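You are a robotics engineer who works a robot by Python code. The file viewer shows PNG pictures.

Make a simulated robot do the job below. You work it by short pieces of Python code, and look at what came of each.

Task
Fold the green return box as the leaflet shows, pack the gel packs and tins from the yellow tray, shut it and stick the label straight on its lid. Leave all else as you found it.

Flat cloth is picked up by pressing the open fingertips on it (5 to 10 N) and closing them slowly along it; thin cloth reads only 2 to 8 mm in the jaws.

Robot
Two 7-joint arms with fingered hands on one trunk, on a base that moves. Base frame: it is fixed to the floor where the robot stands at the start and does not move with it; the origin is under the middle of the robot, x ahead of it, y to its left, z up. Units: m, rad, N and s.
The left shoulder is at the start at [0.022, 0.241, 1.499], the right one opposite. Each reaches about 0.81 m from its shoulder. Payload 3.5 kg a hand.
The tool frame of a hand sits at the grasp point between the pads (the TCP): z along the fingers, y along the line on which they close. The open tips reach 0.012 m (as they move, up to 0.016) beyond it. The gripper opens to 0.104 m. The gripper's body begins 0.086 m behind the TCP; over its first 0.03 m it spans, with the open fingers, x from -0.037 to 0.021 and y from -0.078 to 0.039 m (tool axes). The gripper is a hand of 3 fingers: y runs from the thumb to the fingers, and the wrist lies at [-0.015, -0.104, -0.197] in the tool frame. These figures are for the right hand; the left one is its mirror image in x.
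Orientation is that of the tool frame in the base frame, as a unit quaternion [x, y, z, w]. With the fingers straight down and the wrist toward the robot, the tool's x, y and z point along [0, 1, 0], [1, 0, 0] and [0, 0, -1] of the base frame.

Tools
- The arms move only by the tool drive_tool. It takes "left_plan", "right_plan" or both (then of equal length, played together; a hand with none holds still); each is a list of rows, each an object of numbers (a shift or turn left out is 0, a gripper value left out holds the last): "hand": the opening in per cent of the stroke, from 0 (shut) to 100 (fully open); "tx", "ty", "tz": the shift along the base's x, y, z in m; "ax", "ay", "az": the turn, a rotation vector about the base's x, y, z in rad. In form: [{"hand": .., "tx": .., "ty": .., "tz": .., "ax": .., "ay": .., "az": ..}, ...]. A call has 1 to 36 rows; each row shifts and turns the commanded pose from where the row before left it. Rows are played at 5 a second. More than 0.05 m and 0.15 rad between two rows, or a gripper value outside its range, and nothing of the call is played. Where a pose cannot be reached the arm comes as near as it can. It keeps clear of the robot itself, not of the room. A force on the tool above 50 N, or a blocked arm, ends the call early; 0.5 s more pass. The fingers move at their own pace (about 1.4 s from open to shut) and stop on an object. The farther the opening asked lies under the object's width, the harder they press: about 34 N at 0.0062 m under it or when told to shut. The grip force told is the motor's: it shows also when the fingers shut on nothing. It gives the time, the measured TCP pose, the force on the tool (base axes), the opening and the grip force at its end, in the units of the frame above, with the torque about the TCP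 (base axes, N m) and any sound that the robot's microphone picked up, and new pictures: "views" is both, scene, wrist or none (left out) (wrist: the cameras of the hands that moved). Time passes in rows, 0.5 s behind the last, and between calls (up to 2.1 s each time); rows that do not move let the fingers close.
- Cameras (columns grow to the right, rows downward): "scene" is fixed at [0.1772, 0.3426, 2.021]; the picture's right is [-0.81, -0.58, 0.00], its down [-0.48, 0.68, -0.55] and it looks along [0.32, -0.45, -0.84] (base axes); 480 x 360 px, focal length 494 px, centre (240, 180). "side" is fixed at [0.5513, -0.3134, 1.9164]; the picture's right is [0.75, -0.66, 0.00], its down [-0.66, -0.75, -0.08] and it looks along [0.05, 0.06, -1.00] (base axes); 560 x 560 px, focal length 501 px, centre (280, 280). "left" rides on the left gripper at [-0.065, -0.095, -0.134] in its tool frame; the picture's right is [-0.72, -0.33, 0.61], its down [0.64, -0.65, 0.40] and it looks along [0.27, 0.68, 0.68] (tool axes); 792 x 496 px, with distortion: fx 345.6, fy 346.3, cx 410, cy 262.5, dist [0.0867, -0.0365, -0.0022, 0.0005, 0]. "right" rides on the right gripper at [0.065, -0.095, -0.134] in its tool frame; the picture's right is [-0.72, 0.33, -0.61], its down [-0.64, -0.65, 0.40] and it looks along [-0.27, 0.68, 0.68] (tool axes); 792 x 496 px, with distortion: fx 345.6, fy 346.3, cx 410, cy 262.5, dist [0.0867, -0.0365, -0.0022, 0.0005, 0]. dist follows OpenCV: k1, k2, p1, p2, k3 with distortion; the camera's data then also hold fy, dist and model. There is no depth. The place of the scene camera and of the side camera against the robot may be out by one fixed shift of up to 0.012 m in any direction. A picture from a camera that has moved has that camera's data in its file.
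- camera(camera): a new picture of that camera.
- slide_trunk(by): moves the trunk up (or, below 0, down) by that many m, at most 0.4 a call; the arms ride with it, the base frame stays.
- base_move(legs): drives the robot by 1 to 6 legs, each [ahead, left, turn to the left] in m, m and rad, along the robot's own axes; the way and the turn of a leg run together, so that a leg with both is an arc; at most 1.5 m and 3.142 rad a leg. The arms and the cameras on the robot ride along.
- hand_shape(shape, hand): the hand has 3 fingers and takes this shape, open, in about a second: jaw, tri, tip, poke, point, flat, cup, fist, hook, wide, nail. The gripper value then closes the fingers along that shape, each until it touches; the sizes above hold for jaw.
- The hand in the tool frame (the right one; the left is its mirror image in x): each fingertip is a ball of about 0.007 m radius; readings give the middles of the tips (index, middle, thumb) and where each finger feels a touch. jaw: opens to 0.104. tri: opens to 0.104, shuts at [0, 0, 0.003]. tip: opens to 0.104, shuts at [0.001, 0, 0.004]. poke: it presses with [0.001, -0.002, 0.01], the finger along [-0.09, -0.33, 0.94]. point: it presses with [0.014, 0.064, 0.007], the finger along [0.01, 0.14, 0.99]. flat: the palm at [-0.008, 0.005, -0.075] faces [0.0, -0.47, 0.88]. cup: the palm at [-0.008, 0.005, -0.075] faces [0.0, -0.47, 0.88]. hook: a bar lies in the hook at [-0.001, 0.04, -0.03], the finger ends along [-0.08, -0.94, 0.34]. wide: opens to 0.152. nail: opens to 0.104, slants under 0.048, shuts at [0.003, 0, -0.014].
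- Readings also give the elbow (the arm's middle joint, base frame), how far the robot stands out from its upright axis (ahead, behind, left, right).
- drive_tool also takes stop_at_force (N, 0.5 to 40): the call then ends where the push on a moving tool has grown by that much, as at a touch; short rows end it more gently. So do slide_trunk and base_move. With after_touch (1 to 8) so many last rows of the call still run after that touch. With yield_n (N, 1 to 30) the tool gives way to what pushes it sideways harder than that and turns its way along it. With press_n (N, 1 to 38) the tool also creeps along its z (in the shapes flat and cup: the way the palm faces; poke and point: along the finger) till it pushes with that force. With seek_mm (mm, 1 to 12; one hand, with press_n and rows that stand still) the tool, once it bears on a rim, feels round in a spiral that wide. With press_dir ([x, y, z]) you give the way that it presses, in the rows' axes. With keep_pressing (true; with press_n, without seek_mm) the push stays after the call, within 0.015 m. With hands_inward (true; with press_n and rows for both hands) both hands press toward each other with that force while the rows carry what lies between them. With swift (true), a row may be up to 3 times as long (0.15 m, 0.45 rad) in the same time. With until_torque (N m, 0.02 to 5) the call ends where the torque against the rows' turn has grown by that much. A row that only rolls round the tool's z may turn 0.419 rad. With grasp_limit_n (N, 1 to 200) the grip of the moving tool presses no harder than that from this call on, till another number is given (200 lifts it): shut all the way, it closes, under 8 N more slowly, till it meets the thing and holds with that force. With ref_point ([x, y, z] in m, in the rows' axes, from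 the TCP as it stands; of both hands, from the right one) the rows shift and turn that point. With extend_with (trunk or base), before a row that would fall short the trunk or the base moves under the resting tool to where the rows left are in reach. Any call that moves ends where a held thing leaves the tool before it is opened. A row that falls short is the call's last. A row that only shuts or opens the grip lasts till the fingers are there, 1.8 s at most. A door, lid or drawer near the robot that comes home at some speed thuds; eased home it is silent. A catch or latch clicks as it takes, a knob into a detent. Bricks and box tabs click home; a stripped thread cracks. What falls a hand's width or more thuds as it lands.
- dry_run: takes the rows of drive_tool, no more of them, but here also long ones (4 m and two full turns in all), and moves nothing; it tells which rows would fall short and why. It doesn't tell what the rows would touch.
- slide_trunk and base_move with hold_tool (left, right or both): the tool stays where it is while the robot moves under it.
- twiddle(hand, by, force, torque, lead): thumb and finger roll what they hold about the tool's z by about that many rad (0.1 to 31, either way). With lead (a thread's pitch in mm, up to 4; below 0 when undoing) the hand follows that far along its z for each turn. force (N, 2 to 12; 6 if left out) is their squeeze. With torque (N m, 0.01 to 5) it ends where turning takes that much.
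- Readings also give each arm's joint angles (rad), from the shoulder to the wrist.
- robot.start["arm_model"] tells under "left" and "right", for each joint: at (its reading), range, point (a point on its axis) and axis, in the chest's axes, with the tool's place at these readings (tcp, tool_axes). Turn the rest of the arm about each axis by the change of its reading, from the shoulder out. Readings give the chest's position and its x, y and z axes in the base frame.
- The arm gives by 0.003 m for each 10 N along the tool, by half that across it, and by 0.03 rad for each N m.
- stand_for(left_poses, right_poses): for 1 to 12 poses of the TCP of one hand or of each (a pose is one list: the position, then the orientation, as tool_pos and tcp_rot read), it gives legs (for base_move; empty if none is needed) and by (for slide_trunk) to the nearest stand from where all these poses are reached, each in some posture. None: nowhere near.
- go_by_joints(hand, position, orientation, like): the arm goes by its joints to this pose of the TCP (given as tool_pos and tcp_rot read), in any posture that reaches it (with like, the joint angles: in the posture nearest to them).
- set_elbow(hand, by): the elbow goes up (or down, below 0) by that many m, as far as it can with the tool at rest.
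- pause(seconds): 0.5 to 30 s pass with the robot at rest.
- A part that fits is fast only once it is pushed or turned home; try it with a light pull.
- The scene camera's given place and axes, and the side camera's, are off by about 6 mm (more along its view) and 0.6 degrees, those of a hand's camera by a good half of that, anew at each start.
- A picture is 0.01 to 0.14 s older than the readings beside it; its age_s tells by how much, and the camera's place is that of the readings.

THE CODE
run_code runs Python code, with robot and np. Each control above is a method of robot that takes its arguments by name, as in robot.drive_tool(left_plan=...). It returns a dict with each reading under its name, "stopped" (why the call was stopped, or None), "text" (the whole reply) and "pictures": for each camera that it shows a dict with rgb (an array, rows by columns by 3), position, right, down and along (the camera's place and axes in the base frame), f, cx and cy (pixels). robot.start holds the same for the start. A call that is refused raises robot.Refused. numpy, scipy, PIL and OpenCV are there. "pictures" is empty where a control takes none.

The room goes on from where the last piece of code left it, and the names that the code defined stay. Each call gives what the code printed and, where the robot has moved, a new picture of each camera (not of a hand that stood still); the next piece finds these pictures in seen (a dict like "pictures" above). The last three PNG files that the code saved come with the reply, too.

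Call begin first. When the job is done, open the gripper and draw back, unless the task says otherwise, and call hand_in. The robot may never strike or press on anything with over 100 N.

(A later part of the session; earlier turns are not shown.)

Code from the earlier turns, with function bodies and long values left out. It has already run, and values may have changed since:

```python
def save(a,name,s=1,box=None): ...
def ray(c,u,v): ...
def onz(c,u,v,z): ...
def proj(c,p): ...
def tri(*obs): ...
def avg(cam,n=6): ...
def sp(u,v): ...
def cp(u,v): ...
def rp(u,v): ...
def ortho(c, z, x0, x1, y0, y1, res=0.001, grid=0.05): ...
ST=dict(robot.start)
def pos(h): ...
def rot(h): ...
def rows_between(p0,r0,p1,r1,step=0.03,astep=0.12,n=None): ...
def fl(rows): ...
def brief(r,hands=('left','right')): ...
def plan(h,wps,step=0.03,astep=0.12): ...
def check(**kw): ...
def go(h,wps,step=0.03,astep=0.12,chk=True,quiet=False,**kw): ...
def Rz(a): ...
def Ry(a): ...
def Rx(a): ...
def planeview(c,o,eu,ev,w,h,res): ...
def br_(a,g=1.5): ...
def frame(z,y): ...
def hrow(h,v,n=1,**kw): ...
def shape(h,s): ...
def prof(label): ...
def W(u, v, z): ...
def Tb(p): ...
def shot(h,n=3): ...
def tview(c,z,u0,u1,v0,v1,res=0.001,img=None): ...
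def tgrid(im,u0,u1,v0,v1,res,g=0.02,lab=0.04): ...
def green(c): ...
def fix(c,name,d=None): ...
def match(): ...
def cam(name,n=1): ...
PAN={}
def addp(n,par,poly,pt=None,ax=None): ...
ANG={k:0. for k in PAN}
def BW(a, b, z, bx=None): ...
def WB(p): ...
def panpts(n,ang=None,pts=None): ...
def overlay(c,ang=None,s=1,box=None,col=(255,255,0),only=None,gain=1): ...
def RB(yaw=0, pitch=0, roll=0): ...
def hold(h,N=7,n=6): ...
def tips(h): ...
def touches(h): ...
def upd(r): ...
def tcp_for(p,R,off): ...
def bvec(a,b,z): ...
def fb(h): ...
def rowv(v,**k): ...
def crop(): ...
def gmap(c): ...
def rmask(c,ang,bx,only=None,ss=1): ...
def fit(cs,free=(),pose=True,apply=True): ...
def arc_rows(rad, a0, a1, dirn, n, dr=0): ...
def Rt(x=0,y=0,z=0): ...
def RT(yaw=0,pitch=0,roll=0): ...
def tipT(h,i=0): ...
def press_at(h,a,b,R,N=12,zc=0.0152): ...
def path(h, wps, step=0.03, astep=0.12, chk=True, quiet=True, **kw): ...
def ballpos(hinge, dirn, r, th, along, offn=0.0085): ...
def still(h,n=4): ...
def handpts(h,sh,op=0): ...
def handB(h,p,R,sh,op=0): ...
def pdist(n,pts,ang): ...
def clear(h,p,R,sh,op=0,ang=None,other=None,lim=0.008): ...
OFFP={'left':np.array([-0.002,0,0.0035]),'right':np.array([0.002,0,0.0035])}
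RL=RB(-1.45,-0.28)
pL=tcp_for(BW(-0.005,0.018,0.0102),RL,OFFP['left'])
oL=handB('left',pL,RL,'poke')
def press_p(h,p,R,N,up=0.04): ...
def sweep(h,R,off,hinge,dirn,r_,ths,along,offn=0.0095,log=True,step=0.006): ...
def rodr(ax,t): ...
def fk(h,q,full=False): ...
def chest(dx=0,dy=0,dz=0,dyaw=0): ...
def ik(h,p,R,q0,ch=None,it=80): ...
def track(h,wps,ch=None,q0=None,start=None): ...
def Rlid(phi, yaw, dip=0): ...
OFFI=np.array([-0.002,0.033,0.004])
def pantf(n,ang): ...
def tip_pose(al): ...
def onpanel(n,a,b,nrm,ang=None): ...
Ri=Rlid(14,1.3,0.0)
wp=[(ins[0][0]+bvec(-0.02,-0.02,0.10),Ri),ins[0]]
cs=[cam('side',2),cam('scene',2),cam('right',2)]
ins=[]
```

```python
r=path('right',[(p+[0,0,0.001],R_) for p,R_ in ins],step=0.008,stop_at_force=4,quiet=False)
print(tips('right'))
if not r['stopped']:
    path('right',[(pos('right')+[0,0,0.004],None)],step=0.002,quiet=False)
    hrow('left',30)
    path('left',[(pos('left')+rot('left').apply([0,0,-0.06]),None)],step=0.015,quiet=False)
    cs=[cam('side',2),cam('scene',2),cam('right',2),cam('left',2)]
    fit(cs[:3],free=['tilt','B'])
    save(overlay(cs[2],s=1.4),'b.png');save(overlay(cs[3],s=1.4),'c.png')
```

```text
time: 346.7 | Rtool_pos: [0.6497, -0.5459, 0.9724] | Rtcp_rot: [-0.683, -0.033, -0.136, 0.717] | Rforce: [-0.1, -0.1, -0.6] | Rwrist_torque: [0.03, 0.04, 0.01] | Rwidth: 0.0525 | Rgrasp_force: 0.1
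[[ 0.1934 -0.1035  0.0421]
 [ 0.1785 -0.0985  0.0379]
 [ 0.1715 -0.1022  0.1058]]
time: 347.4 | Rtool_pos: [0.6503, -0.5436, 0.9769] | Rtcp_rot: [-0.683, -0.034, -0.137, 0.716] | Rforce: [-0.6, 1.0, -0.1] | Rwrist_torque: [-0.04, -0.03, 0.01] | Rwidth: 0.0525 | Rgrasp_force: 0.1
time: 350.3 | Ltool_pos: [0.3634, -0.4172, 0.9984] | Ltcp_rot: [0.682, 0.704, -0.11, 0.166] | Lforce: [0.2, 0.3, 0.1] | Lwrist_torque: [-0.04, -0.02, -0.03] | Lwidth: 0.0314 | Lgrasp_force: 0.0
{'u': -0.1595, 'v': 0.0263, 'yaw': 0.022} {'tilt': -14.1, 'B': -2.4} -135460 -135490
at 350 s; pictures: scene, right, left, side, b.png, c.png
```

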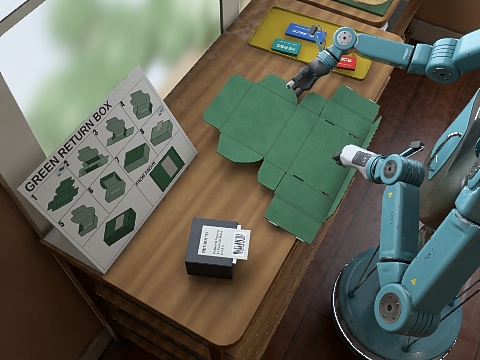

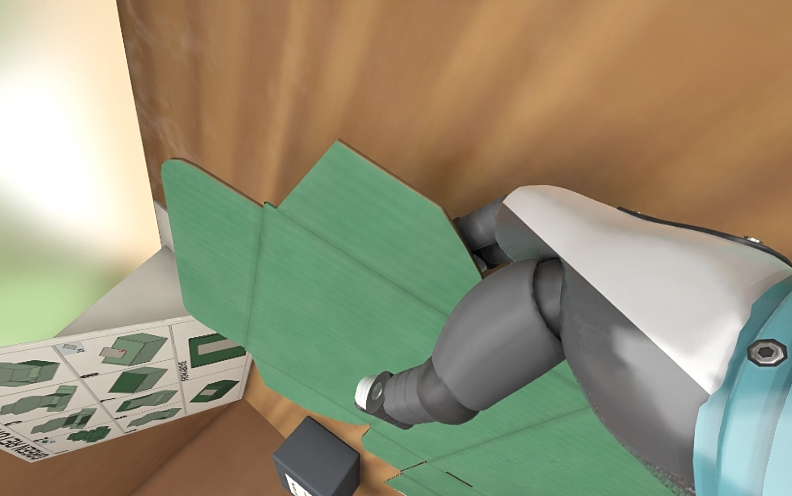

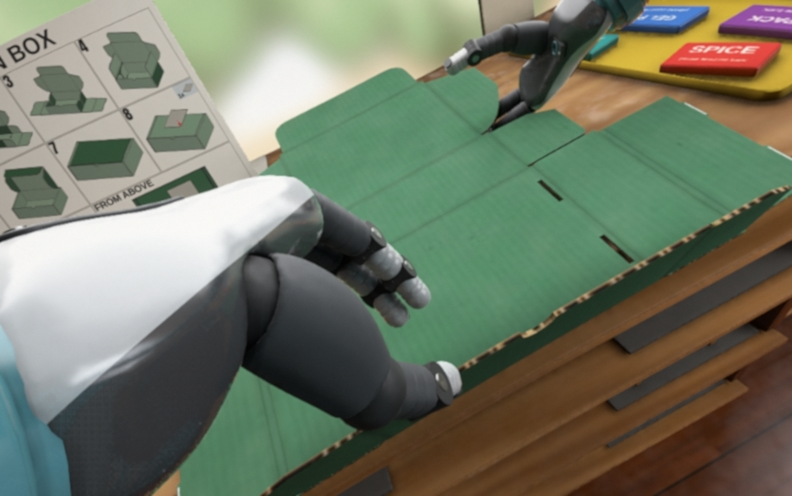

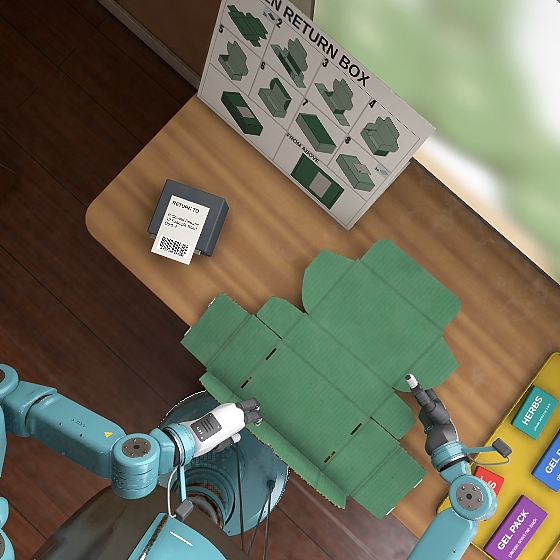

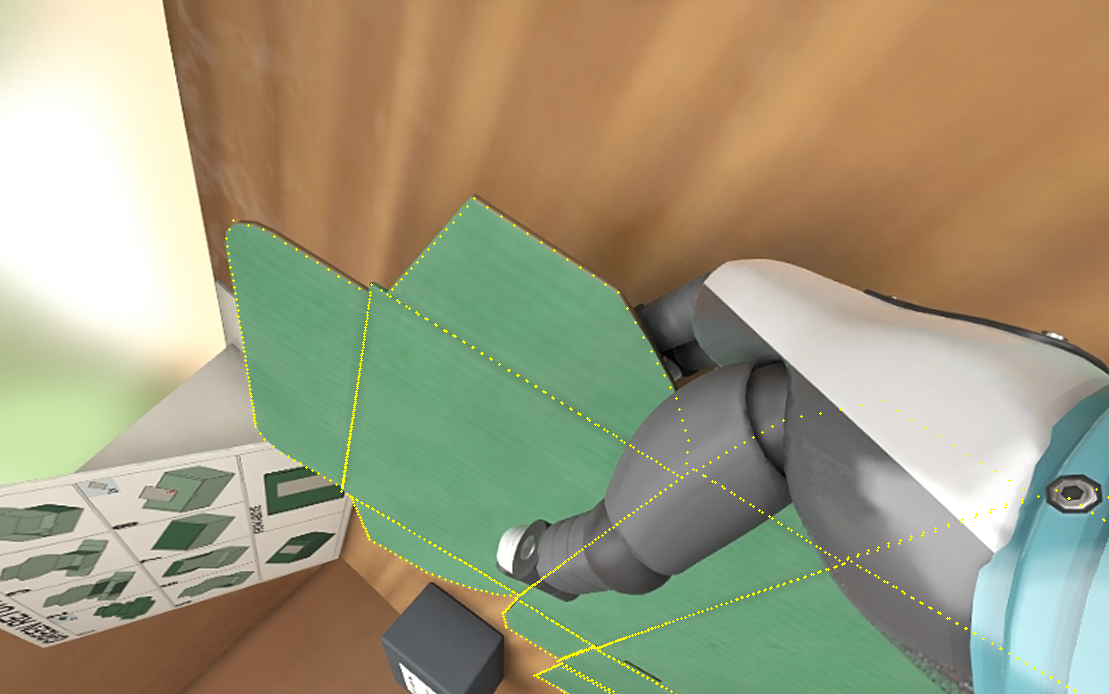

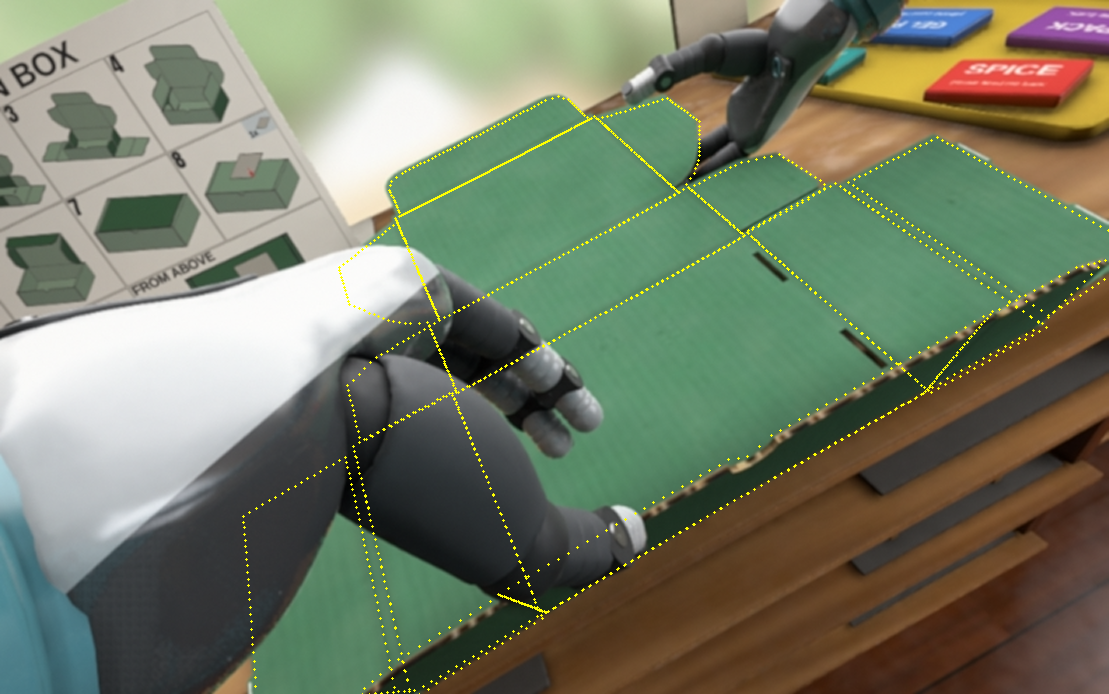

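```python
path('left',[(pos('left')+[0.02,0,0.05],None)]); shape('left','poke')
RL=RB(-0.9,-0.25); pL=tcp_for(BW(0.045,-0.025,0.0102),RL,OFFP['left']); oL=handB('left',pL,RL,'poke')
def lidpose(th):
    phi=np.interp(th,[25,90,120],[22,82,105]); Rr=Rlid(phi,np.interp(th,[25,120],[1.3,1.75]),0.0)
    return tcp_for(BW(*ballpos(.074,(1,0),.116,th,-0.098)),Rr,OFFI),Rr
for th in (25,40,55,70,80):
    a=dict(ANG,tilt=0,B=th); print(th,clear('right',*lidpose(th),'jaw',50,a,oL),clear('left',pL,RL,'poke',0,a))
RL2=RB(-0.7,-0.35); pL2=tcp_for(BW(0.005,-0.02,0.0102),RL2,OFFP['left']); oL2=handB('left',pL2,RL2,'poke')
for th in (70,90,105,118,123):
    a=dict(ANG,tilt=0,B=th); print(th,clear('right',*lidpose(th),'jaw',50,a,oL2),clear('left',pL2,RL2,'poke',0,a))
track('right',[lidpose(t) for t in (25,70,120)])
```

```text
DRY: left hand would fall short: row 1, 2 (row 1: joint 4 at its end (1 is at the shoulder); short by 0.018 m and 0.0 rad; the last pose is in reach with the trunk moved by 0.05 m; with extend_with the robot looks for a place from which the rows are in reach)
left fingertips at the last pose, as now bent (base frame): [[0.407, -0.422, 1.049], [0.406, -0.407, 1.042], [0.36, -0.418, 1.044]]
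Traceback (most recent call last):
  File "code48", line 2, in <module>
    path('left',[(pos('left')+[0.02,0,0.05],None)]); shape('left','poke')
    ~~~~^^^^^^^^^^^^^^^^^^^^^^^^^^^^^^^^^^^^^^^^^^^
  File "code33", line 12, in path
    if chk and not check(**{h+'_plan':rows[:36]}): raise Exception('dry run short')
                                                   ^^^^^^^^^^^^^^^^^^^^^^^^^^^^^^^^
Exception: dry run short
at 350 s; pictures: scene, side
```

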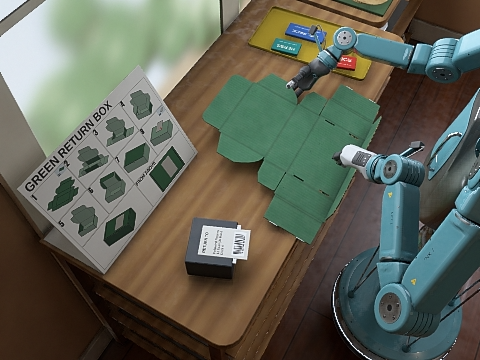

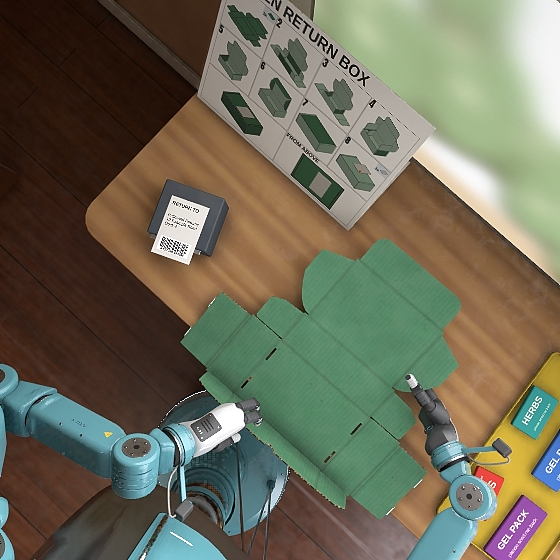

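```python
path('left',[(BW(0.0,0.02,0.12),RB(-0.5,-0.1))]); shape('left','poke')
RL=RB(-0.9,-0.25); pL=tcp_for(BW(0.045,-0.025,0.0102),RL,OFFP['left']); oL=handB('left',pL,RL,'poke')
def lidpose(th):
    phi=np.interp(th,[25,90,120],[22,82,105]); Rr=Rlid(phi,np.interp(th,[25,120],[1.3,1.75]),0.0)
    return tcp_for(BW(*ballpos(.074,(1,0),.116,th,-0.098)),Rr,OFFI),Rr
for th in (25,40,55,70,80):
    a=dict(ANG,tilt=0,B=th); print(th,clear('right',*lidpose(th),'jaw',50,a,oL),clear('left',pL,RL,'poke',0,a))
RL2=RB(-0.7,-0.35); pL2=tcp_for(BW(0.005,-0.02,0.0102),RL2,OFFP['left']); oL2=handB('left',pL2,RL2,'poke')
for th in (70,90,105,118,123):
    a=dict(ANG,tilt=0,B=th); print(th,clear('right',*lidpose(th),'jaw',50,a,oL2),clear('left',pL2,RL2,'poke',0,a))
q=track('right',[lidpose(t) for t in (25,70,120)])
```

```text
25 ['idx2-lid 0.1', 'idx2-wR 1.3', 'mid0-table 4.5'] ['idx2-base 0.2', 'idx2-table 3.2']
40 ['mid2-lid -0.0', 'idx2-wR 1.7'] ['idx2-base 0.2', 'idx2-table 3.2']
55 ['mid2-lid -0.2', 'idx2-wR 2.1'] ['idx2-base 0.2', 'idx2-table 3.2']
70 ['mid2-lid -0.4', 'mid2-wR 2.5'] ['idx2-base 0.2', 'idx2-table 3.2']
80 ['mid2-lid -0.5', 'mid2-wR 2.2'] ['idx2-base 0.2', 'mid0-B 0.8', 'mid0-lid 5.5', 'idx2-table 3.2']
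70 ['mid2-lid -0.4', 'mid2-wR 2.5'] ['idx2-base 0.2', 'idx2-table 3.2']
90 ['mid2-lid -0.7', 'mid2-wR 1.8'] ['idx2-base 0.2', 'idx2-table 3.2']
105 ['mid2-lid -1.2', 'mid2-wR 1.0'] ['idx2-base 0.2', 'idx2-table 3.2']
118 ['mid2-lid -1.6', 'mid2-wR 0.3'] ['idx2-base 0.2', 'mid0-B 2.8', 'mid0-lid -10.3', 'idx2-table 3.2']
123 ['mid2-lid -2.2', 'mid2-wR -0.2'] ['idx2-base 0.2', 'mid0-B -2.8', 'palm-lid -15.9', 'idx2-table 3.2']
  err 0.000 [ 0.48  0.19 -0.22  1.14  1.27 -1.04  1.43] elbow [-0.36 -0.29  1.08]
  err 0.000 [ 0.18  0.24 -0.14  1.55  1.47 -0.89  0.7 ] elbow [-0.44 -0.3   1.05]
  err 0.000 [-0.16  0.14  0.01  1.7   1.78 -0.92 -0.42] elbow [-0.54 -0.27  1.04]
at 353 s; pictures: scene, left, side
```

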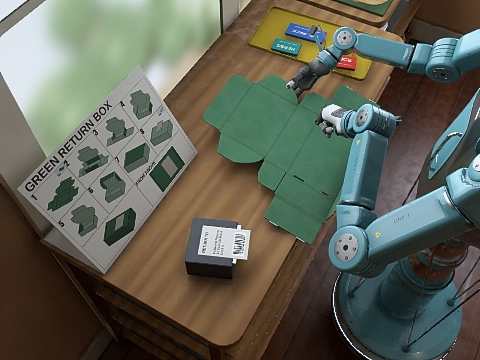

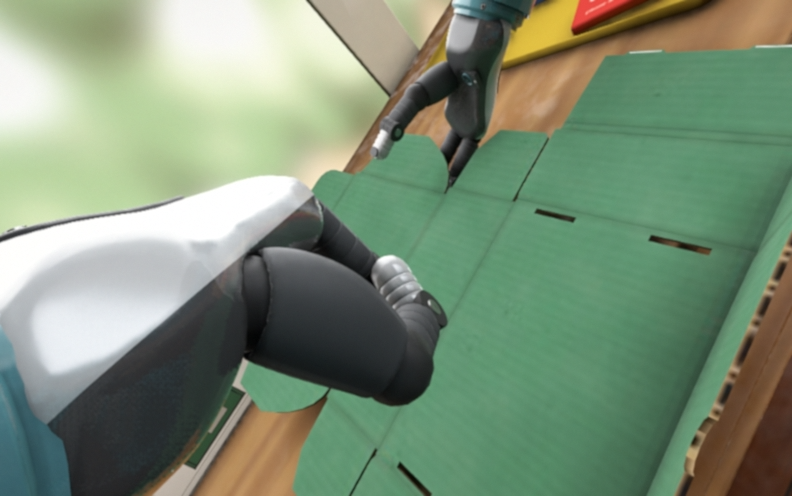

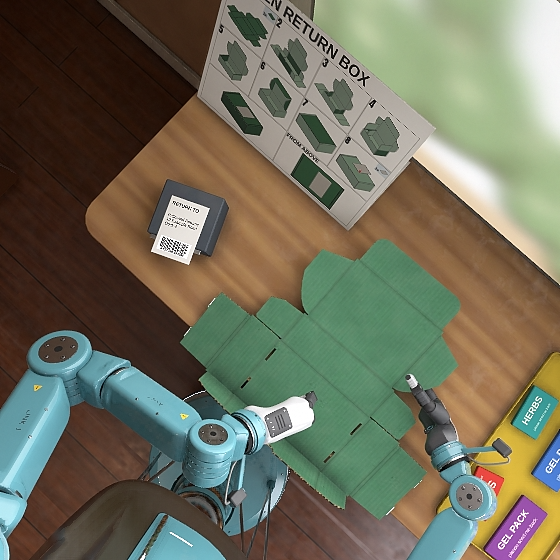

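```python
hrow('left',0,grasp_limit_n=200); print(ST['left_fingertips'])
pa=tcp_for(BW(0.043,-0.025,0.04),RL,OFFP['left'])
path('left',[(pa+[0,0,0.03],RL),(pa,RL)])
r=path('left',[(pL+[0,0,0.001],RL)],step=0.003,stop_at_force=14,quiet=False)
hold('left',17)
still('right'); print(fb('right'),ST.get('right_touch'),tips('right'),tips('left')[0])
ANG.update(tilt=0,B=24)
cs=[cam('side',2),cam('scene',2),cam('right',2),cam('left',2)]
fit(cs[:3],free=['B','lid'])
save(overlay(cs[2],s=1.4),'b.png');save(overlay(cs[3],s=1.4),'c.png')
```

```text
[[-0.0038, -0.0001, 0.0032], [0.0093, -0.0037, -0.0469], [-0.0074, -0.0029, -0.0397]]
time: 357.8 | Ltool_pos: [0.5088, -0.4816, 0.9186] | Ltcp_rot: [0.914, 0.386, 0.049, 0.118] | Lforce: [-0.7, 0.7, 6.2] | Lwrist_torque: [-0.01, 0.0, -0.01] | Lwidth: 0.0004 | Lgrasp_force: 0.0 | Ltouch: [[-0.0046, 0.0039, 0.0107], -, -]
time: 359.6 | Ltool_pos: [0.5101, -0.4834, 0.9126] | Ltcp_rot: [0.913, 0.385, 0.05, 0.122] | Lforce: [-1.2, 3.0, 17.0] | Lmean force: [-0.67, 2.6, 11.81] | Lstill pressing with: 17 | Lwrist_torque: [-0.09, 0.0, -0.01] | Lwidth: 0.0004 | Lgrasp_force: 0.1 | Ltouch: [[-0.005, 0.0029, 0.0096], -, -]
[-0.0074 -0.4527 -3.03  ] [None, [-0.0113, 0.0281, 0.0041], None] [[ 0.1933 -0.1002  0.0459]
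 [ 0.1782 -0.0963  0.0412]
 [ 0.1714 -0.0995  0.1094]] [ 0.0474 -0.0262  0.0103]
{'u': -0.1598, 'v': 0.0253, 'yaw': 0.0243} {'B': 24.8, 'lid': 3.1} -124339 -124339
at 361 s; pictures: scene, left, side, b.png, c.png
```

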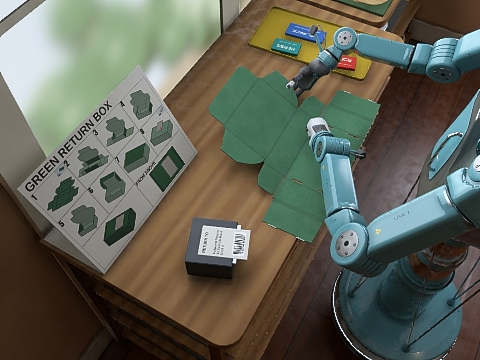

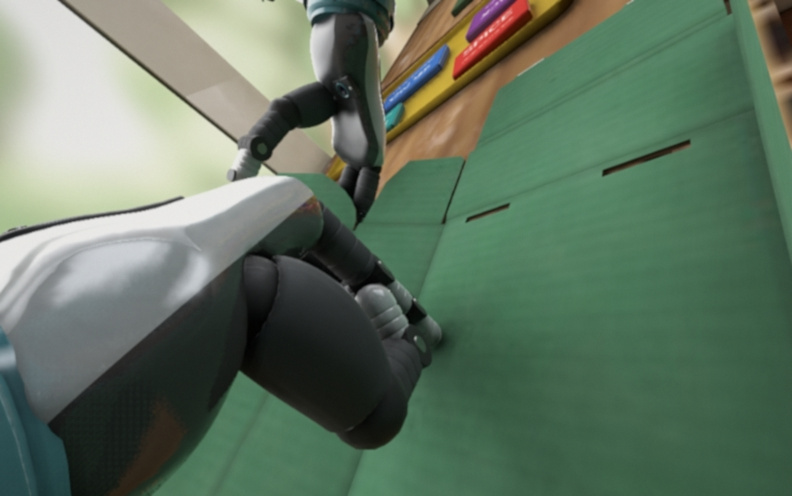

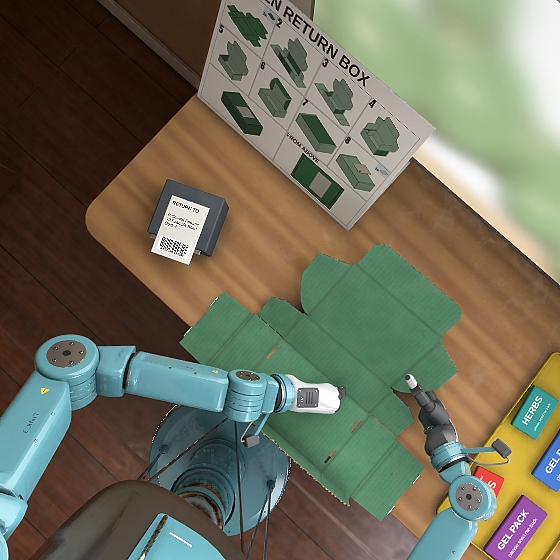

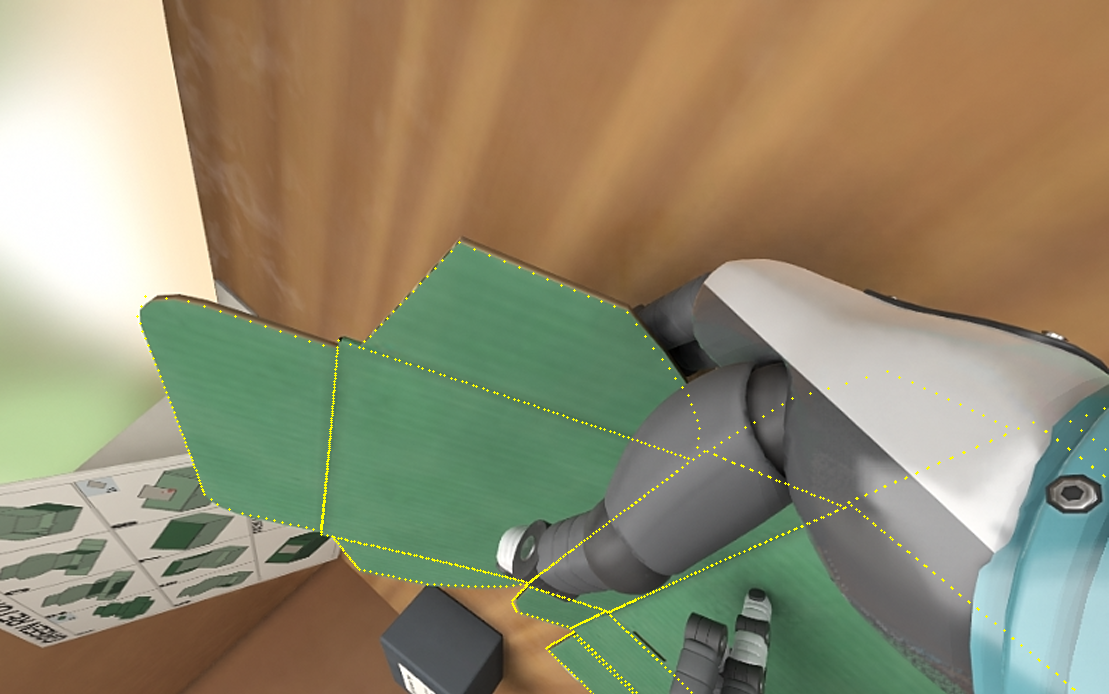

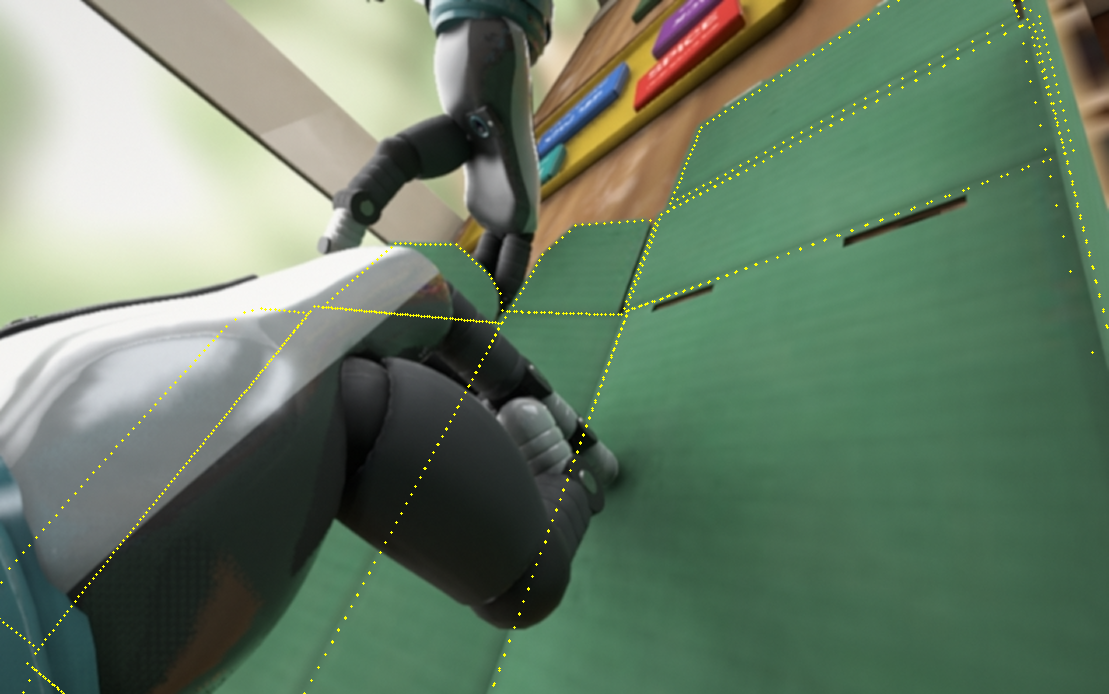

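```python
def run(h,poses,labels=None,step=0.008,lim=12,off=None):
    o='left' if h=='right' else 'right'
    for i,ps in enumerate(poses):
        r=path(h,[ps],step=step,astep=0.08); st=r['stopped']; snd=[l for l in r['text'].split('\n') if 'sound' in l or 'click' in l or 'heard' in l]
        r2=still(h,4); snd+=[l for l in r2['text'].split('\n') if 'sound' in l or 'click' in l or 'heard' in l]
        print(labels[i] if labels else i,fb(h).round(1),WB(pos(h)+rot(h).apply(off if off is not None else [0,0,0])),ST.get(h+'_touch'),fb(o).round(1),snd or '')
        if st or np.linalg.norm(fb(h))>lim: print('STOP',st); return False
    return True
ths=[35,48,62,75,60,45]
run('right',[lidpose(t) for t in ths],ths,off=OFFI)
ANG.update(B=46)
cs=[cam('side',2),cam('scene',2),cam('right',2),cam('left',2)]
fit(cs[:3],free=['B','lid'])
save(overlay(cs[2],s=1.4),'b.png')
def minclear(h,p,R,sh,op,angs,skip=(),other=None):
    P_,R_,N_=handB(h,p,R,sh,op); m=1
    for a in angs:
        for n in PAN:
            if n in skip: continue
            m=min(m,(pdist(n,P_,a)-R_).min())
    if other is not None:
        for Q,S_,M_ in other: m=min(m,(np.linalg.norm(P_[:,None]-Q[None],axis=2)-R_[:,None]-S_[None]).min()-0.01)
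    return m
res=[];oth=[handB('right',*lidpose(t),'jaw',50) for t in (100,120)]
for a in (0.0,0.012):
  for yaw in (-1.45,-1.1):
    for pit in (-0.2,0,0.2):
      for rl in (0.2,0.35,0.5):
        R_=RB(yaw,pit,rl); p=tcp_for(BW(a,-0.015,0.0102),R_,OFFP['left'])
        res.append((round(minclear('left',p,R_,'poke',0,[dict(ANG,B=122,lid=6)],('base',),oth),4),a,yaw,pit,rl))
print(sorted(res)[::-1][:12])
```

```text
35 [ 3.3  0.7 -1.6] [ 0.1741 -0.0988  0.0635] [None, [-0.012, 0.0283, 0.0038], None] [-2.4  4.3 17.2] 
48 [ 3.5  0.  -0.7] [ 0.157  -0.0975  0.083 ] [None, [-0.0117, 0.0274, 0.0025], None] [-2.7  4.6 16.9] 
62 [2.9 0.8 0.2] [ 0.1358 -0.0972  0.1   ] [None, [-0.0121, 0.0276, 0.0032], None] [-1.4  3.5 17.3] 
75 [ 1.8  1.2 -1. ] [ 0.1112 -0.0996  0.1084] [None, [-0.0121, 0.0275, 0.0038], None] [ 2.8 -3.5 16.3] 
60 [ 0.9 -0.3 -0.3] [ 0.1415 -0.0965  0.0971] [None, [-0.011, 0.0274, 0.0041], None] [-6.5  4.6 18.1] 
45 [ 0.2 -0.1  0. ] [ 0.1607 -0.1014  0.0777] [None, [-0.011, 0.0268, 0.0041], None] [ 2.3 -1.9 15.7] 
{'u': -0.1658, 'v': 0.0281, 'yaw': -0.0135} {'B': 42.5, 'lid': -0.4} -121272 -121272
[(np.float64(-0.0012), 0.0, -1.1, -0.2, 0.5), (np.float64(-0.0022), 0.012, -1.1, -0.2, 0.5), (np.float64(-0.0074), 0.0, -1.1, 0, 0.5), (np.float64(-0.0117), 0.0, -1.1, -0.2, 0.35), (np.float64(-0.0157), 0.0, -1.45, -0.2, 0.5), (np.float64(-0.0168), 0.012, -1.1, 0, 0.5), (np.float64(-0.0192), 0.012, -1.1, 0.2, 0.2), (np.float64(-0.0203), 0.012, -1.45, 0.2, 0.2), (np.float64(-0.0211), 0.0, -1.45, 0.2, 0.2), (np.float64(-0.0212), 0.012, -1.1, -0.2, 0.35), (np.float64(-0.0226), 0.012, -1.45, 0, 0.2), (np.float64(-0.0257), 0.0, -1.1, 0.2, 0.5)]
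at 377 s; pictures: scene, right, left, side, b.png
```

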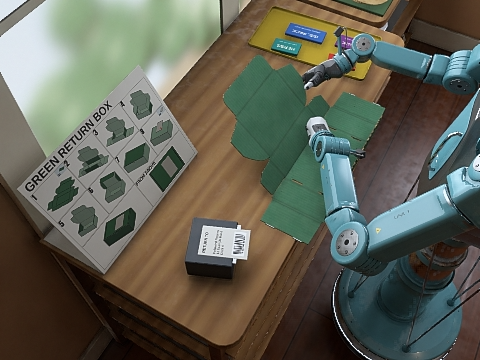

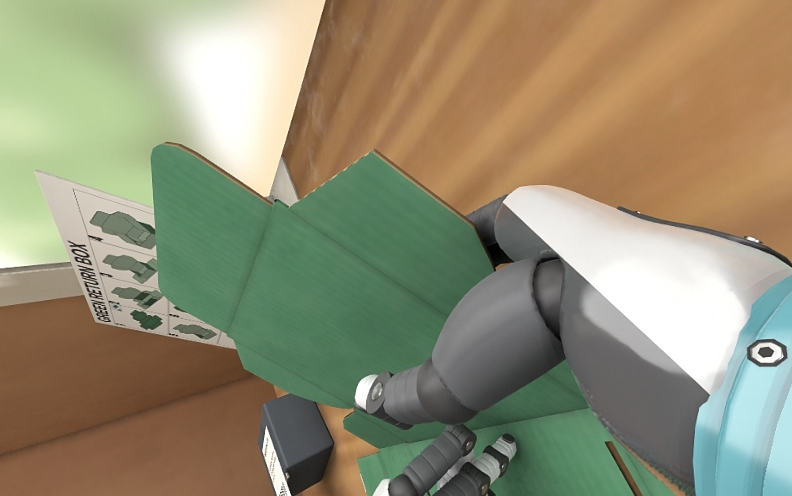

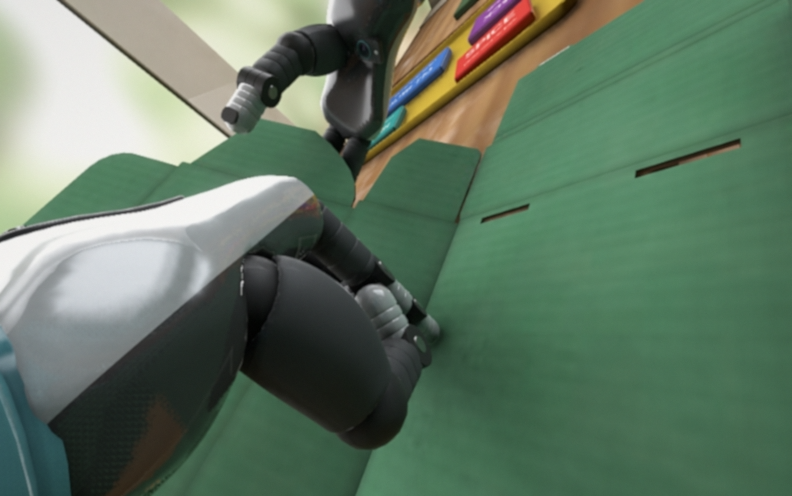

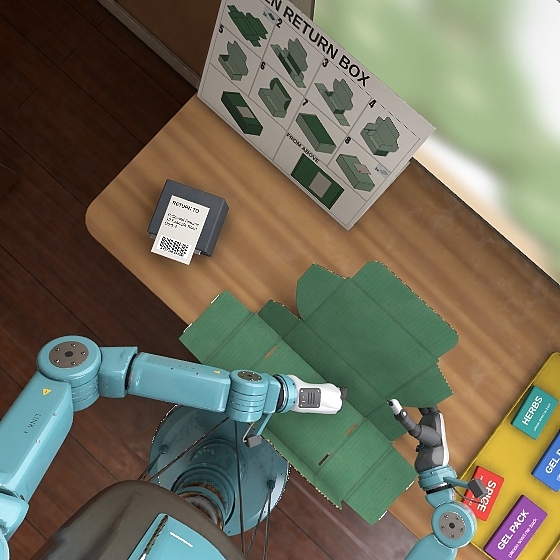

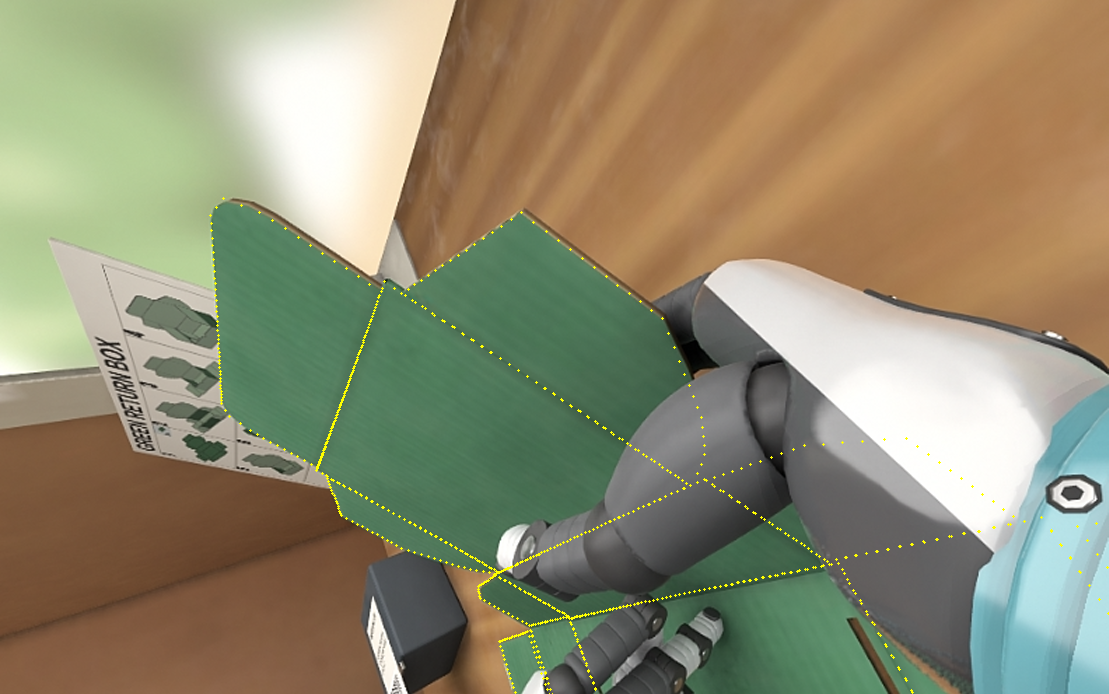

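```python
fit(cs[:2]+cs[3:],free=['F'],pose=False)
OFFQ={'left':np.array([-0.014,0.063,0]),'right':np.array([0.014,0.063,0])}
res=[];oth=[handB('right',*lidpose(t),'jaw',50) for t in (100,118)]
angs=[dict(ANG,B=117,lid=5)]
for sh,of in (('poke',OFFP),('point',OFFQ)):
 for a in (0.005,0.02):
  for yaw in (-1.2,-0.9,-0.6,-0.3):
    for pit in (-0.55,-0.4,-0.25,-0.1):
      for rl in (-0.2,0,0.2,0.4):
        R_=RB(yaw,pit,rl); p=tcp_for(BW(a,-0.025,0.0102),R_,of['left'])
        P_,Q_,N_=handB('left',p,R_,sh)
        if (P_[:,2]-Q_)[N_!='idx2'].min()<0.008: continue
        res.append((round(float(minclear('left',p,R_,sh,0,angs,('base',),oth)),4),sh,a,yaw,pit,rl,Tb(p+R_.apply([0.015,-0.104,-0.197])).round(2).tolist()))
for x in sorted(res)[::-1][:14]: print(x)
```

```text
{'u': -0.1658, 'v': 0.0281, 'yaw': -0.0135} {'F': 87.4} -248409 -248409
(0.0108, 'poke', 0.005, -1.2, -0.25, 0.4, [-0.26, 0.13, 1.07])
(0.0107, 'point', 0.005, -1.2, -0.1, 0.4, [-0.27, 0.16, 1.09])
(0.0094, 'poke', 0.005, -1.2, -0.4, 0.4, [-0.26, 0.15, 1.05])
(0.0088, 'point', 0.02, -1.2, -0.25, 0.4, [-0.25, 0.19, 1.06])
(0.0084, 'point', 0.005, -0.9, -0.25, -0.2, [-0.24, 0.21, 1.05])
(0.0077, 'point', 0.02, -0.9, -0.25, 0.2, [-0.28, 0.17, 1.06])
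(0.0065, 'point', 0.005, -1.2, -0.25, 0.4, [-0.26, 0.19, 1.06])
(0.0063, 'poke', 0.005, -0.9, -0.25, 0.4, [-0.29, 0.09, 1.07])
(0.0047, 'point', 0.02, -0.9, -0.1, 0.4, [-0.29, 0.12, 1.09])
(0.0042, 'point', 0.005, -0.9, -0.1, 0, [-0.25, 0.17, 1.09])
(0.0039, 'point', 0.02, -0.6, -0.1, 0, [-0.28, 0.13, 1.09])
(0.0038, 'poke', 0.005, -1.2, -0.55, 0.2, [-0.23, 0.18, 1.03])
(0.0035, 'point', 0.005, -0.9, -0.25, 0, [-0.27, 0.19, 1.06])
(0.0025, 'poke', 0.02, -1.2, -0.4, 0.4, [-0.24, 0.15, 1.05])
at 377 s; pictures: none, as the robot has not moved
```

```python
RL2=RB(-1.2,-0.3,0.38); pL2=tcp_for(BW(0.008,-0.03,0.0102),RL2,OFFP['left'])
path('left',[(pos('left')+[0,0,0.03],None),(pL2+[0,0,0.03],RL2),(pL2+[0,0,0.007],RL2)])
path('left',[(pL2-[0,0,0.008],RL2)],step=0.002,stop_at_force=2)
def hold(h,N=7,n=6,d=(0,0,-1)):
    r=upd(robot.drive_tool(**{h+'_plan':[{'tz':0.0}]*n},press_n=N,keep_pressing=True,press_dir=[float(x) for x in bvec(*d)/np.linalg.norm(d)])); print('hold',h,fb(h).round(1),tips(h)[0],ST[h+'_fingertips'][0]); return r
hold('left',16,d=(0.15,0,-1))
fit([cam('side',2),cam('scene',2),cam('right',2)],free=['B'])
r=path('right',[lidpose(t) for t in (50,65,80,90)],step=0.01,astep=0.1,quiet=False); print(fb('right'),fb('left'))
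r=path('right',[lidpose(t) for t in (100,112)],step=0.01,astep=0.1,quiet=False); print(fb('right'),fb('left'),tips('right'))
cmid=[cam('side'),cam('scene')]
r=path('right',[lidpose(t) for t in (100,88,76)],step=0.012,astep=0.12,quiet=False)
ANG.update(B=82)
cs=[cam('side',2),cam('scene',2),cam('right',2),cam('left',2)]
fit(cs[:3],free=['B','lid']);fit(cs[:3],free=['B','lid'])
save(overlay(cs[2],s=1.4),'b.png');save(cmid[1]['rgb'],'a.png',3,(180,20,420,260))
```

```text
time: 380.1 | Ltool_pos: [0.4576, -0.4899, 0.9143] | Ltcp_rot: [0.953, 0.193, 0.216, 0.092] | Lforce: [-0.8, 0.2, 3.7] | Lwrist_torque: [-0.01, 0.0, 0.02] | Lwidth: 0.0004 | Lgrasp_force: 0.3 | Ltouch: [[-0.0048, 0.0052, 0.0111], -, -] | stopped in row 2 (left hand): the force on the tool changed by as much as was asked; the commanded pose now lies on the row's line, as far along as the tool got
hold left [-1.3  1.3 13.7] [ 0.0049 -0.0297  0.0107] [-0.0018, 0.0019, 0.0033]
{'u': -0.167, 'v': 0.0284, 'yaw': -0.0186} {'B': 42.2} -130741 -130741
time: 385.1 | Rtool_pos: [0.5086, -0.5626, 1.0236] | Rtcp_rot: [-0.521, -0.495, -0.432, 0.545] | Rforce: [1.9, 1.2, -0.7] | Rwrist_torque: [0.03, -0.02, 0.04] | Rwidth: 0.0525 | Rgrasp_force: 0.1 | Rtouch: [-, [-0.0136, 0.0269, 0.0044], -]
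[ 1.9965  1.0315 -0.7   ] [-2.0059  1.1775 14.7   ]
time: 386.8 | Rtool_pos: [0.4668, -0.5639, 1.0081] | Rtcp_rot: [0.472, 0.592, 0.482, -0.441] | Rforce: [2.6, 0.7, 1.7] | Rwrist_torque: [-0.01, -0.01, -0.01] | Rwidth: 0.0523 | Rgrasp_force: 0.1 | Rtouch: [-, [-0.0121, 0.0275, 0.0039], -]
[2.6507 0.473  1.7   ] [-1.3603  0.5193 16.4   ] [[ 0.0389 -0.0955  0.118 ]
 [ 0.0421 -0.098   0.1013]
 [-0.0265 -0.0978  0.1023]]
time: 389.0 | Rtool_pos: [0.5375, -0.5602, 1.0247] | Rtcp_rot: [-0.559, -0.417, -0.386, 0.604] | Rforce: [0.3, -0.8, -0.2] | Rwrist_torque: [-0.03, -0.02, 0.02] | Rwidth: 0.052 | Rgrasp_force: 0.1
{'u': -0.1643, 'v': 0.0284, 'yaw': -0.0152} {'B': 78.6, 'lid': -0.4} -126735 -126735
{'u': -0.1653, 'v': 0.0281, 'yaw': -0.0182} {'B': 78.4, 'lid': -0.3} -126854 -126854
at 389 s; pictures: scene, right, left, side, b.png, a.png
```

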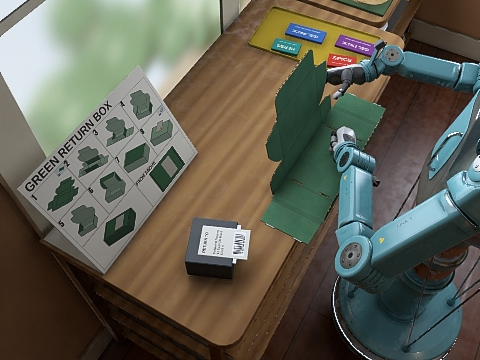

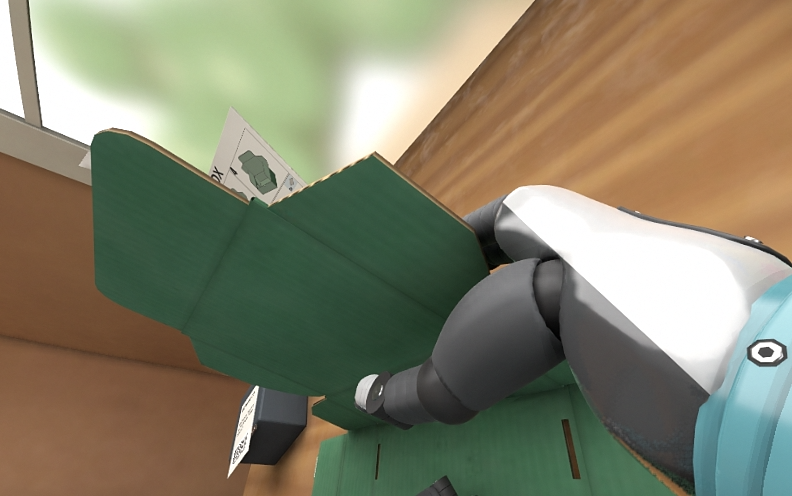

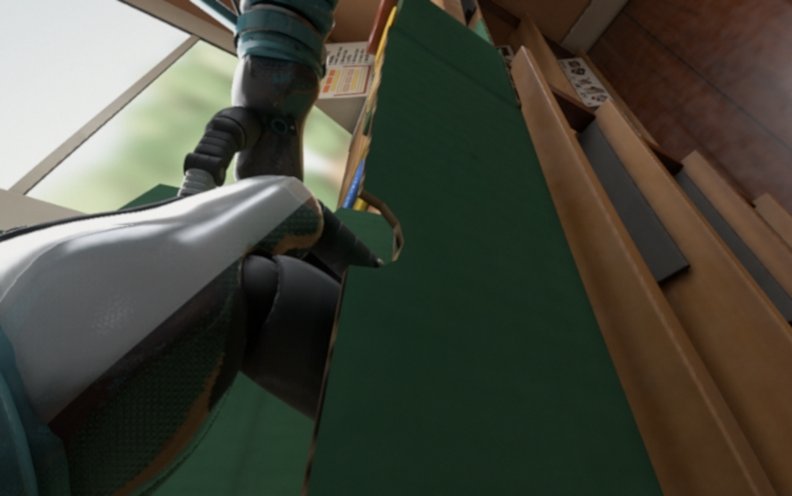

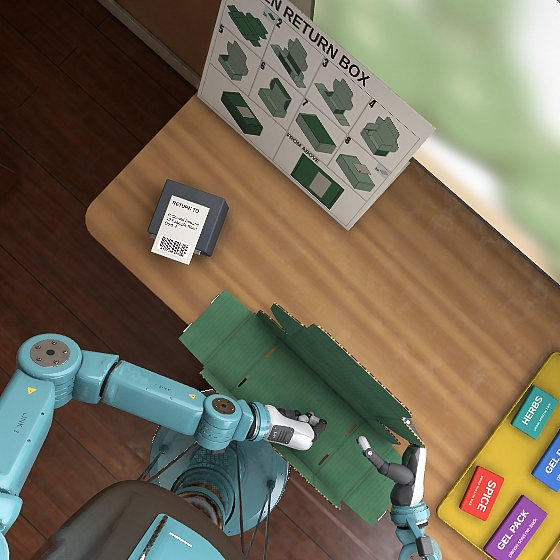

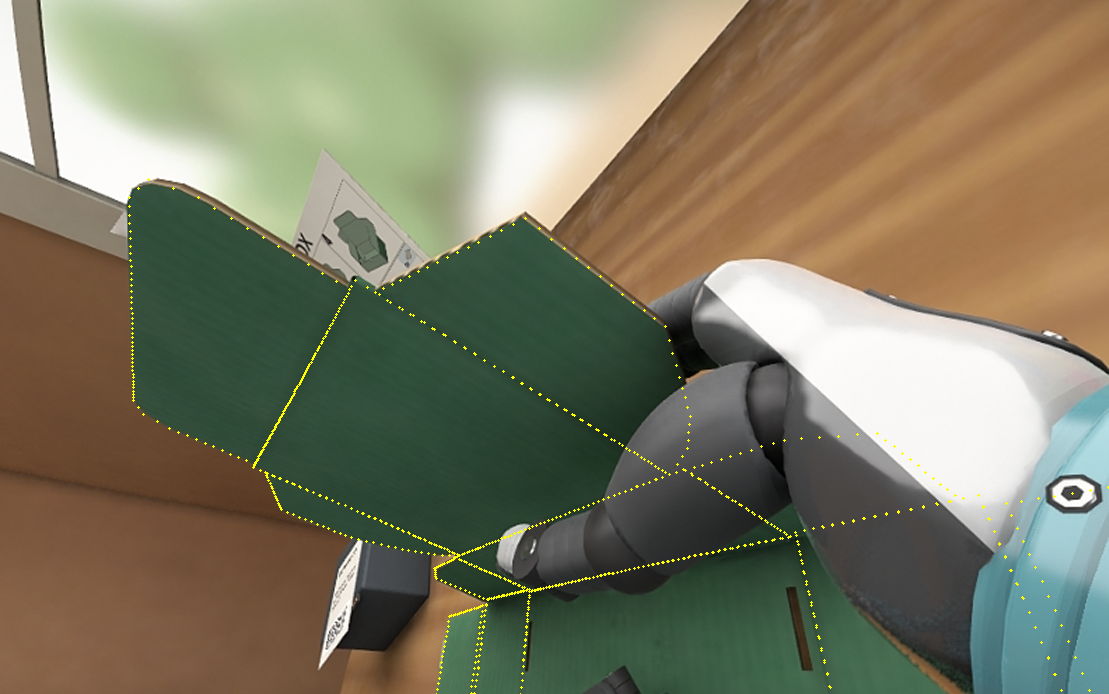

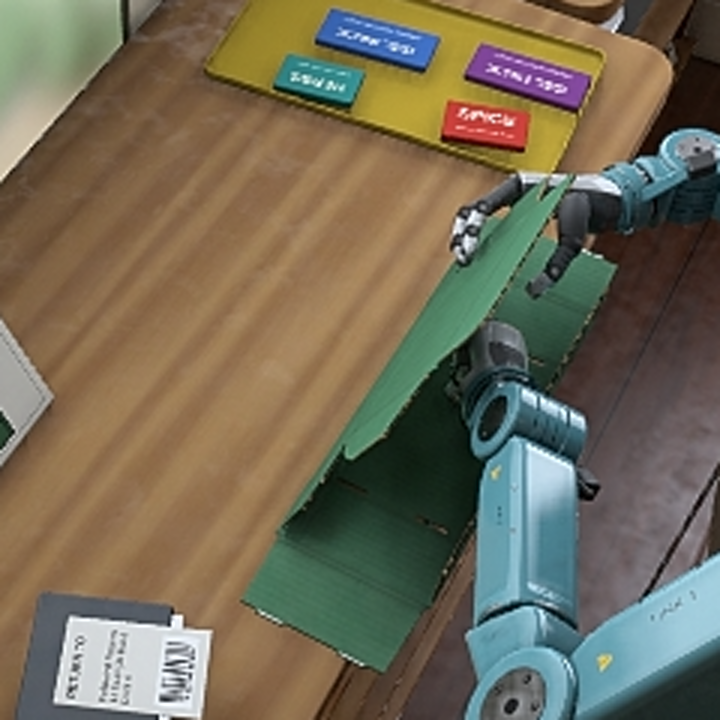

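```python
r=path('right',[lidpose(t) for t in (90,102,112,121)],step=0.01,astep=0.1,quiet=False); print(fb('right'),fb('left'),tips('right'),ST.get('left_touch'))
r=path('right',[lidpose(t) for t in (108,95,80)],step=0.012,astep=0.12,quiet=False)
ANG.update(B=86)
cs=[cam('side',2),cam('scene',2),cam('right',2),cam('left',2)]
fit(cs[:3],free=['B','lid']);fit(cs[:3],free=['B','lid'])
save(overlay(cs[2],s=1.4),'b.png')
```

```text
time: 391.8 | Rtool_pos: [0.4514, -0.5652, 1.0004] | Rtcp_rot: [0.453, 0.616, 0.504, -0.401] | Rforce: [1.5, 0.8, 1.2] | Rwrist_torque: [0.03, -0.05, 0.02] | Rwidth: 0.0525 | Rgrasp_force: 0.0 | Rtouch: [-, [-0.0127, 0.0276, 0.0032], -]
[1.5637 0.667  1.2   ] [ 1.3166 -5.6353 14.7   ] [[ 0.0204 -0.0953  0.1135]
 [ 0.0254 -0.0982  0.0972]
 [-0.0429 -0.0972  0.091 ]] [[-0.0061, -0.0023, 0.0096], None, None]
time: 394.2 | Rtool_pos: [0.5334, -0.561, 1.0269] | Rtcp_rot: [-0.549, -0.441, -0.395, 0.59] | Rforce: [-0.3, -0.3, 0.1] | Rwrist_torque: [-0.01, 0.05, -0.02] | Rwidth: 0.0523 | Rgrasp_force: 0.1
{'u': -0.1625, 'v': 0.0317, 'yaw': -0.0142} {'B': 82.6, 'lid': -2.8} -122753 -122753
{'u': -0.1662, 'v': 0.0299, 'yaw': -0.024} {'B': 82.2, 'lid': -3.1} -123633 -123633
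at 394 s; pictures: scene, right, side, b.png
```

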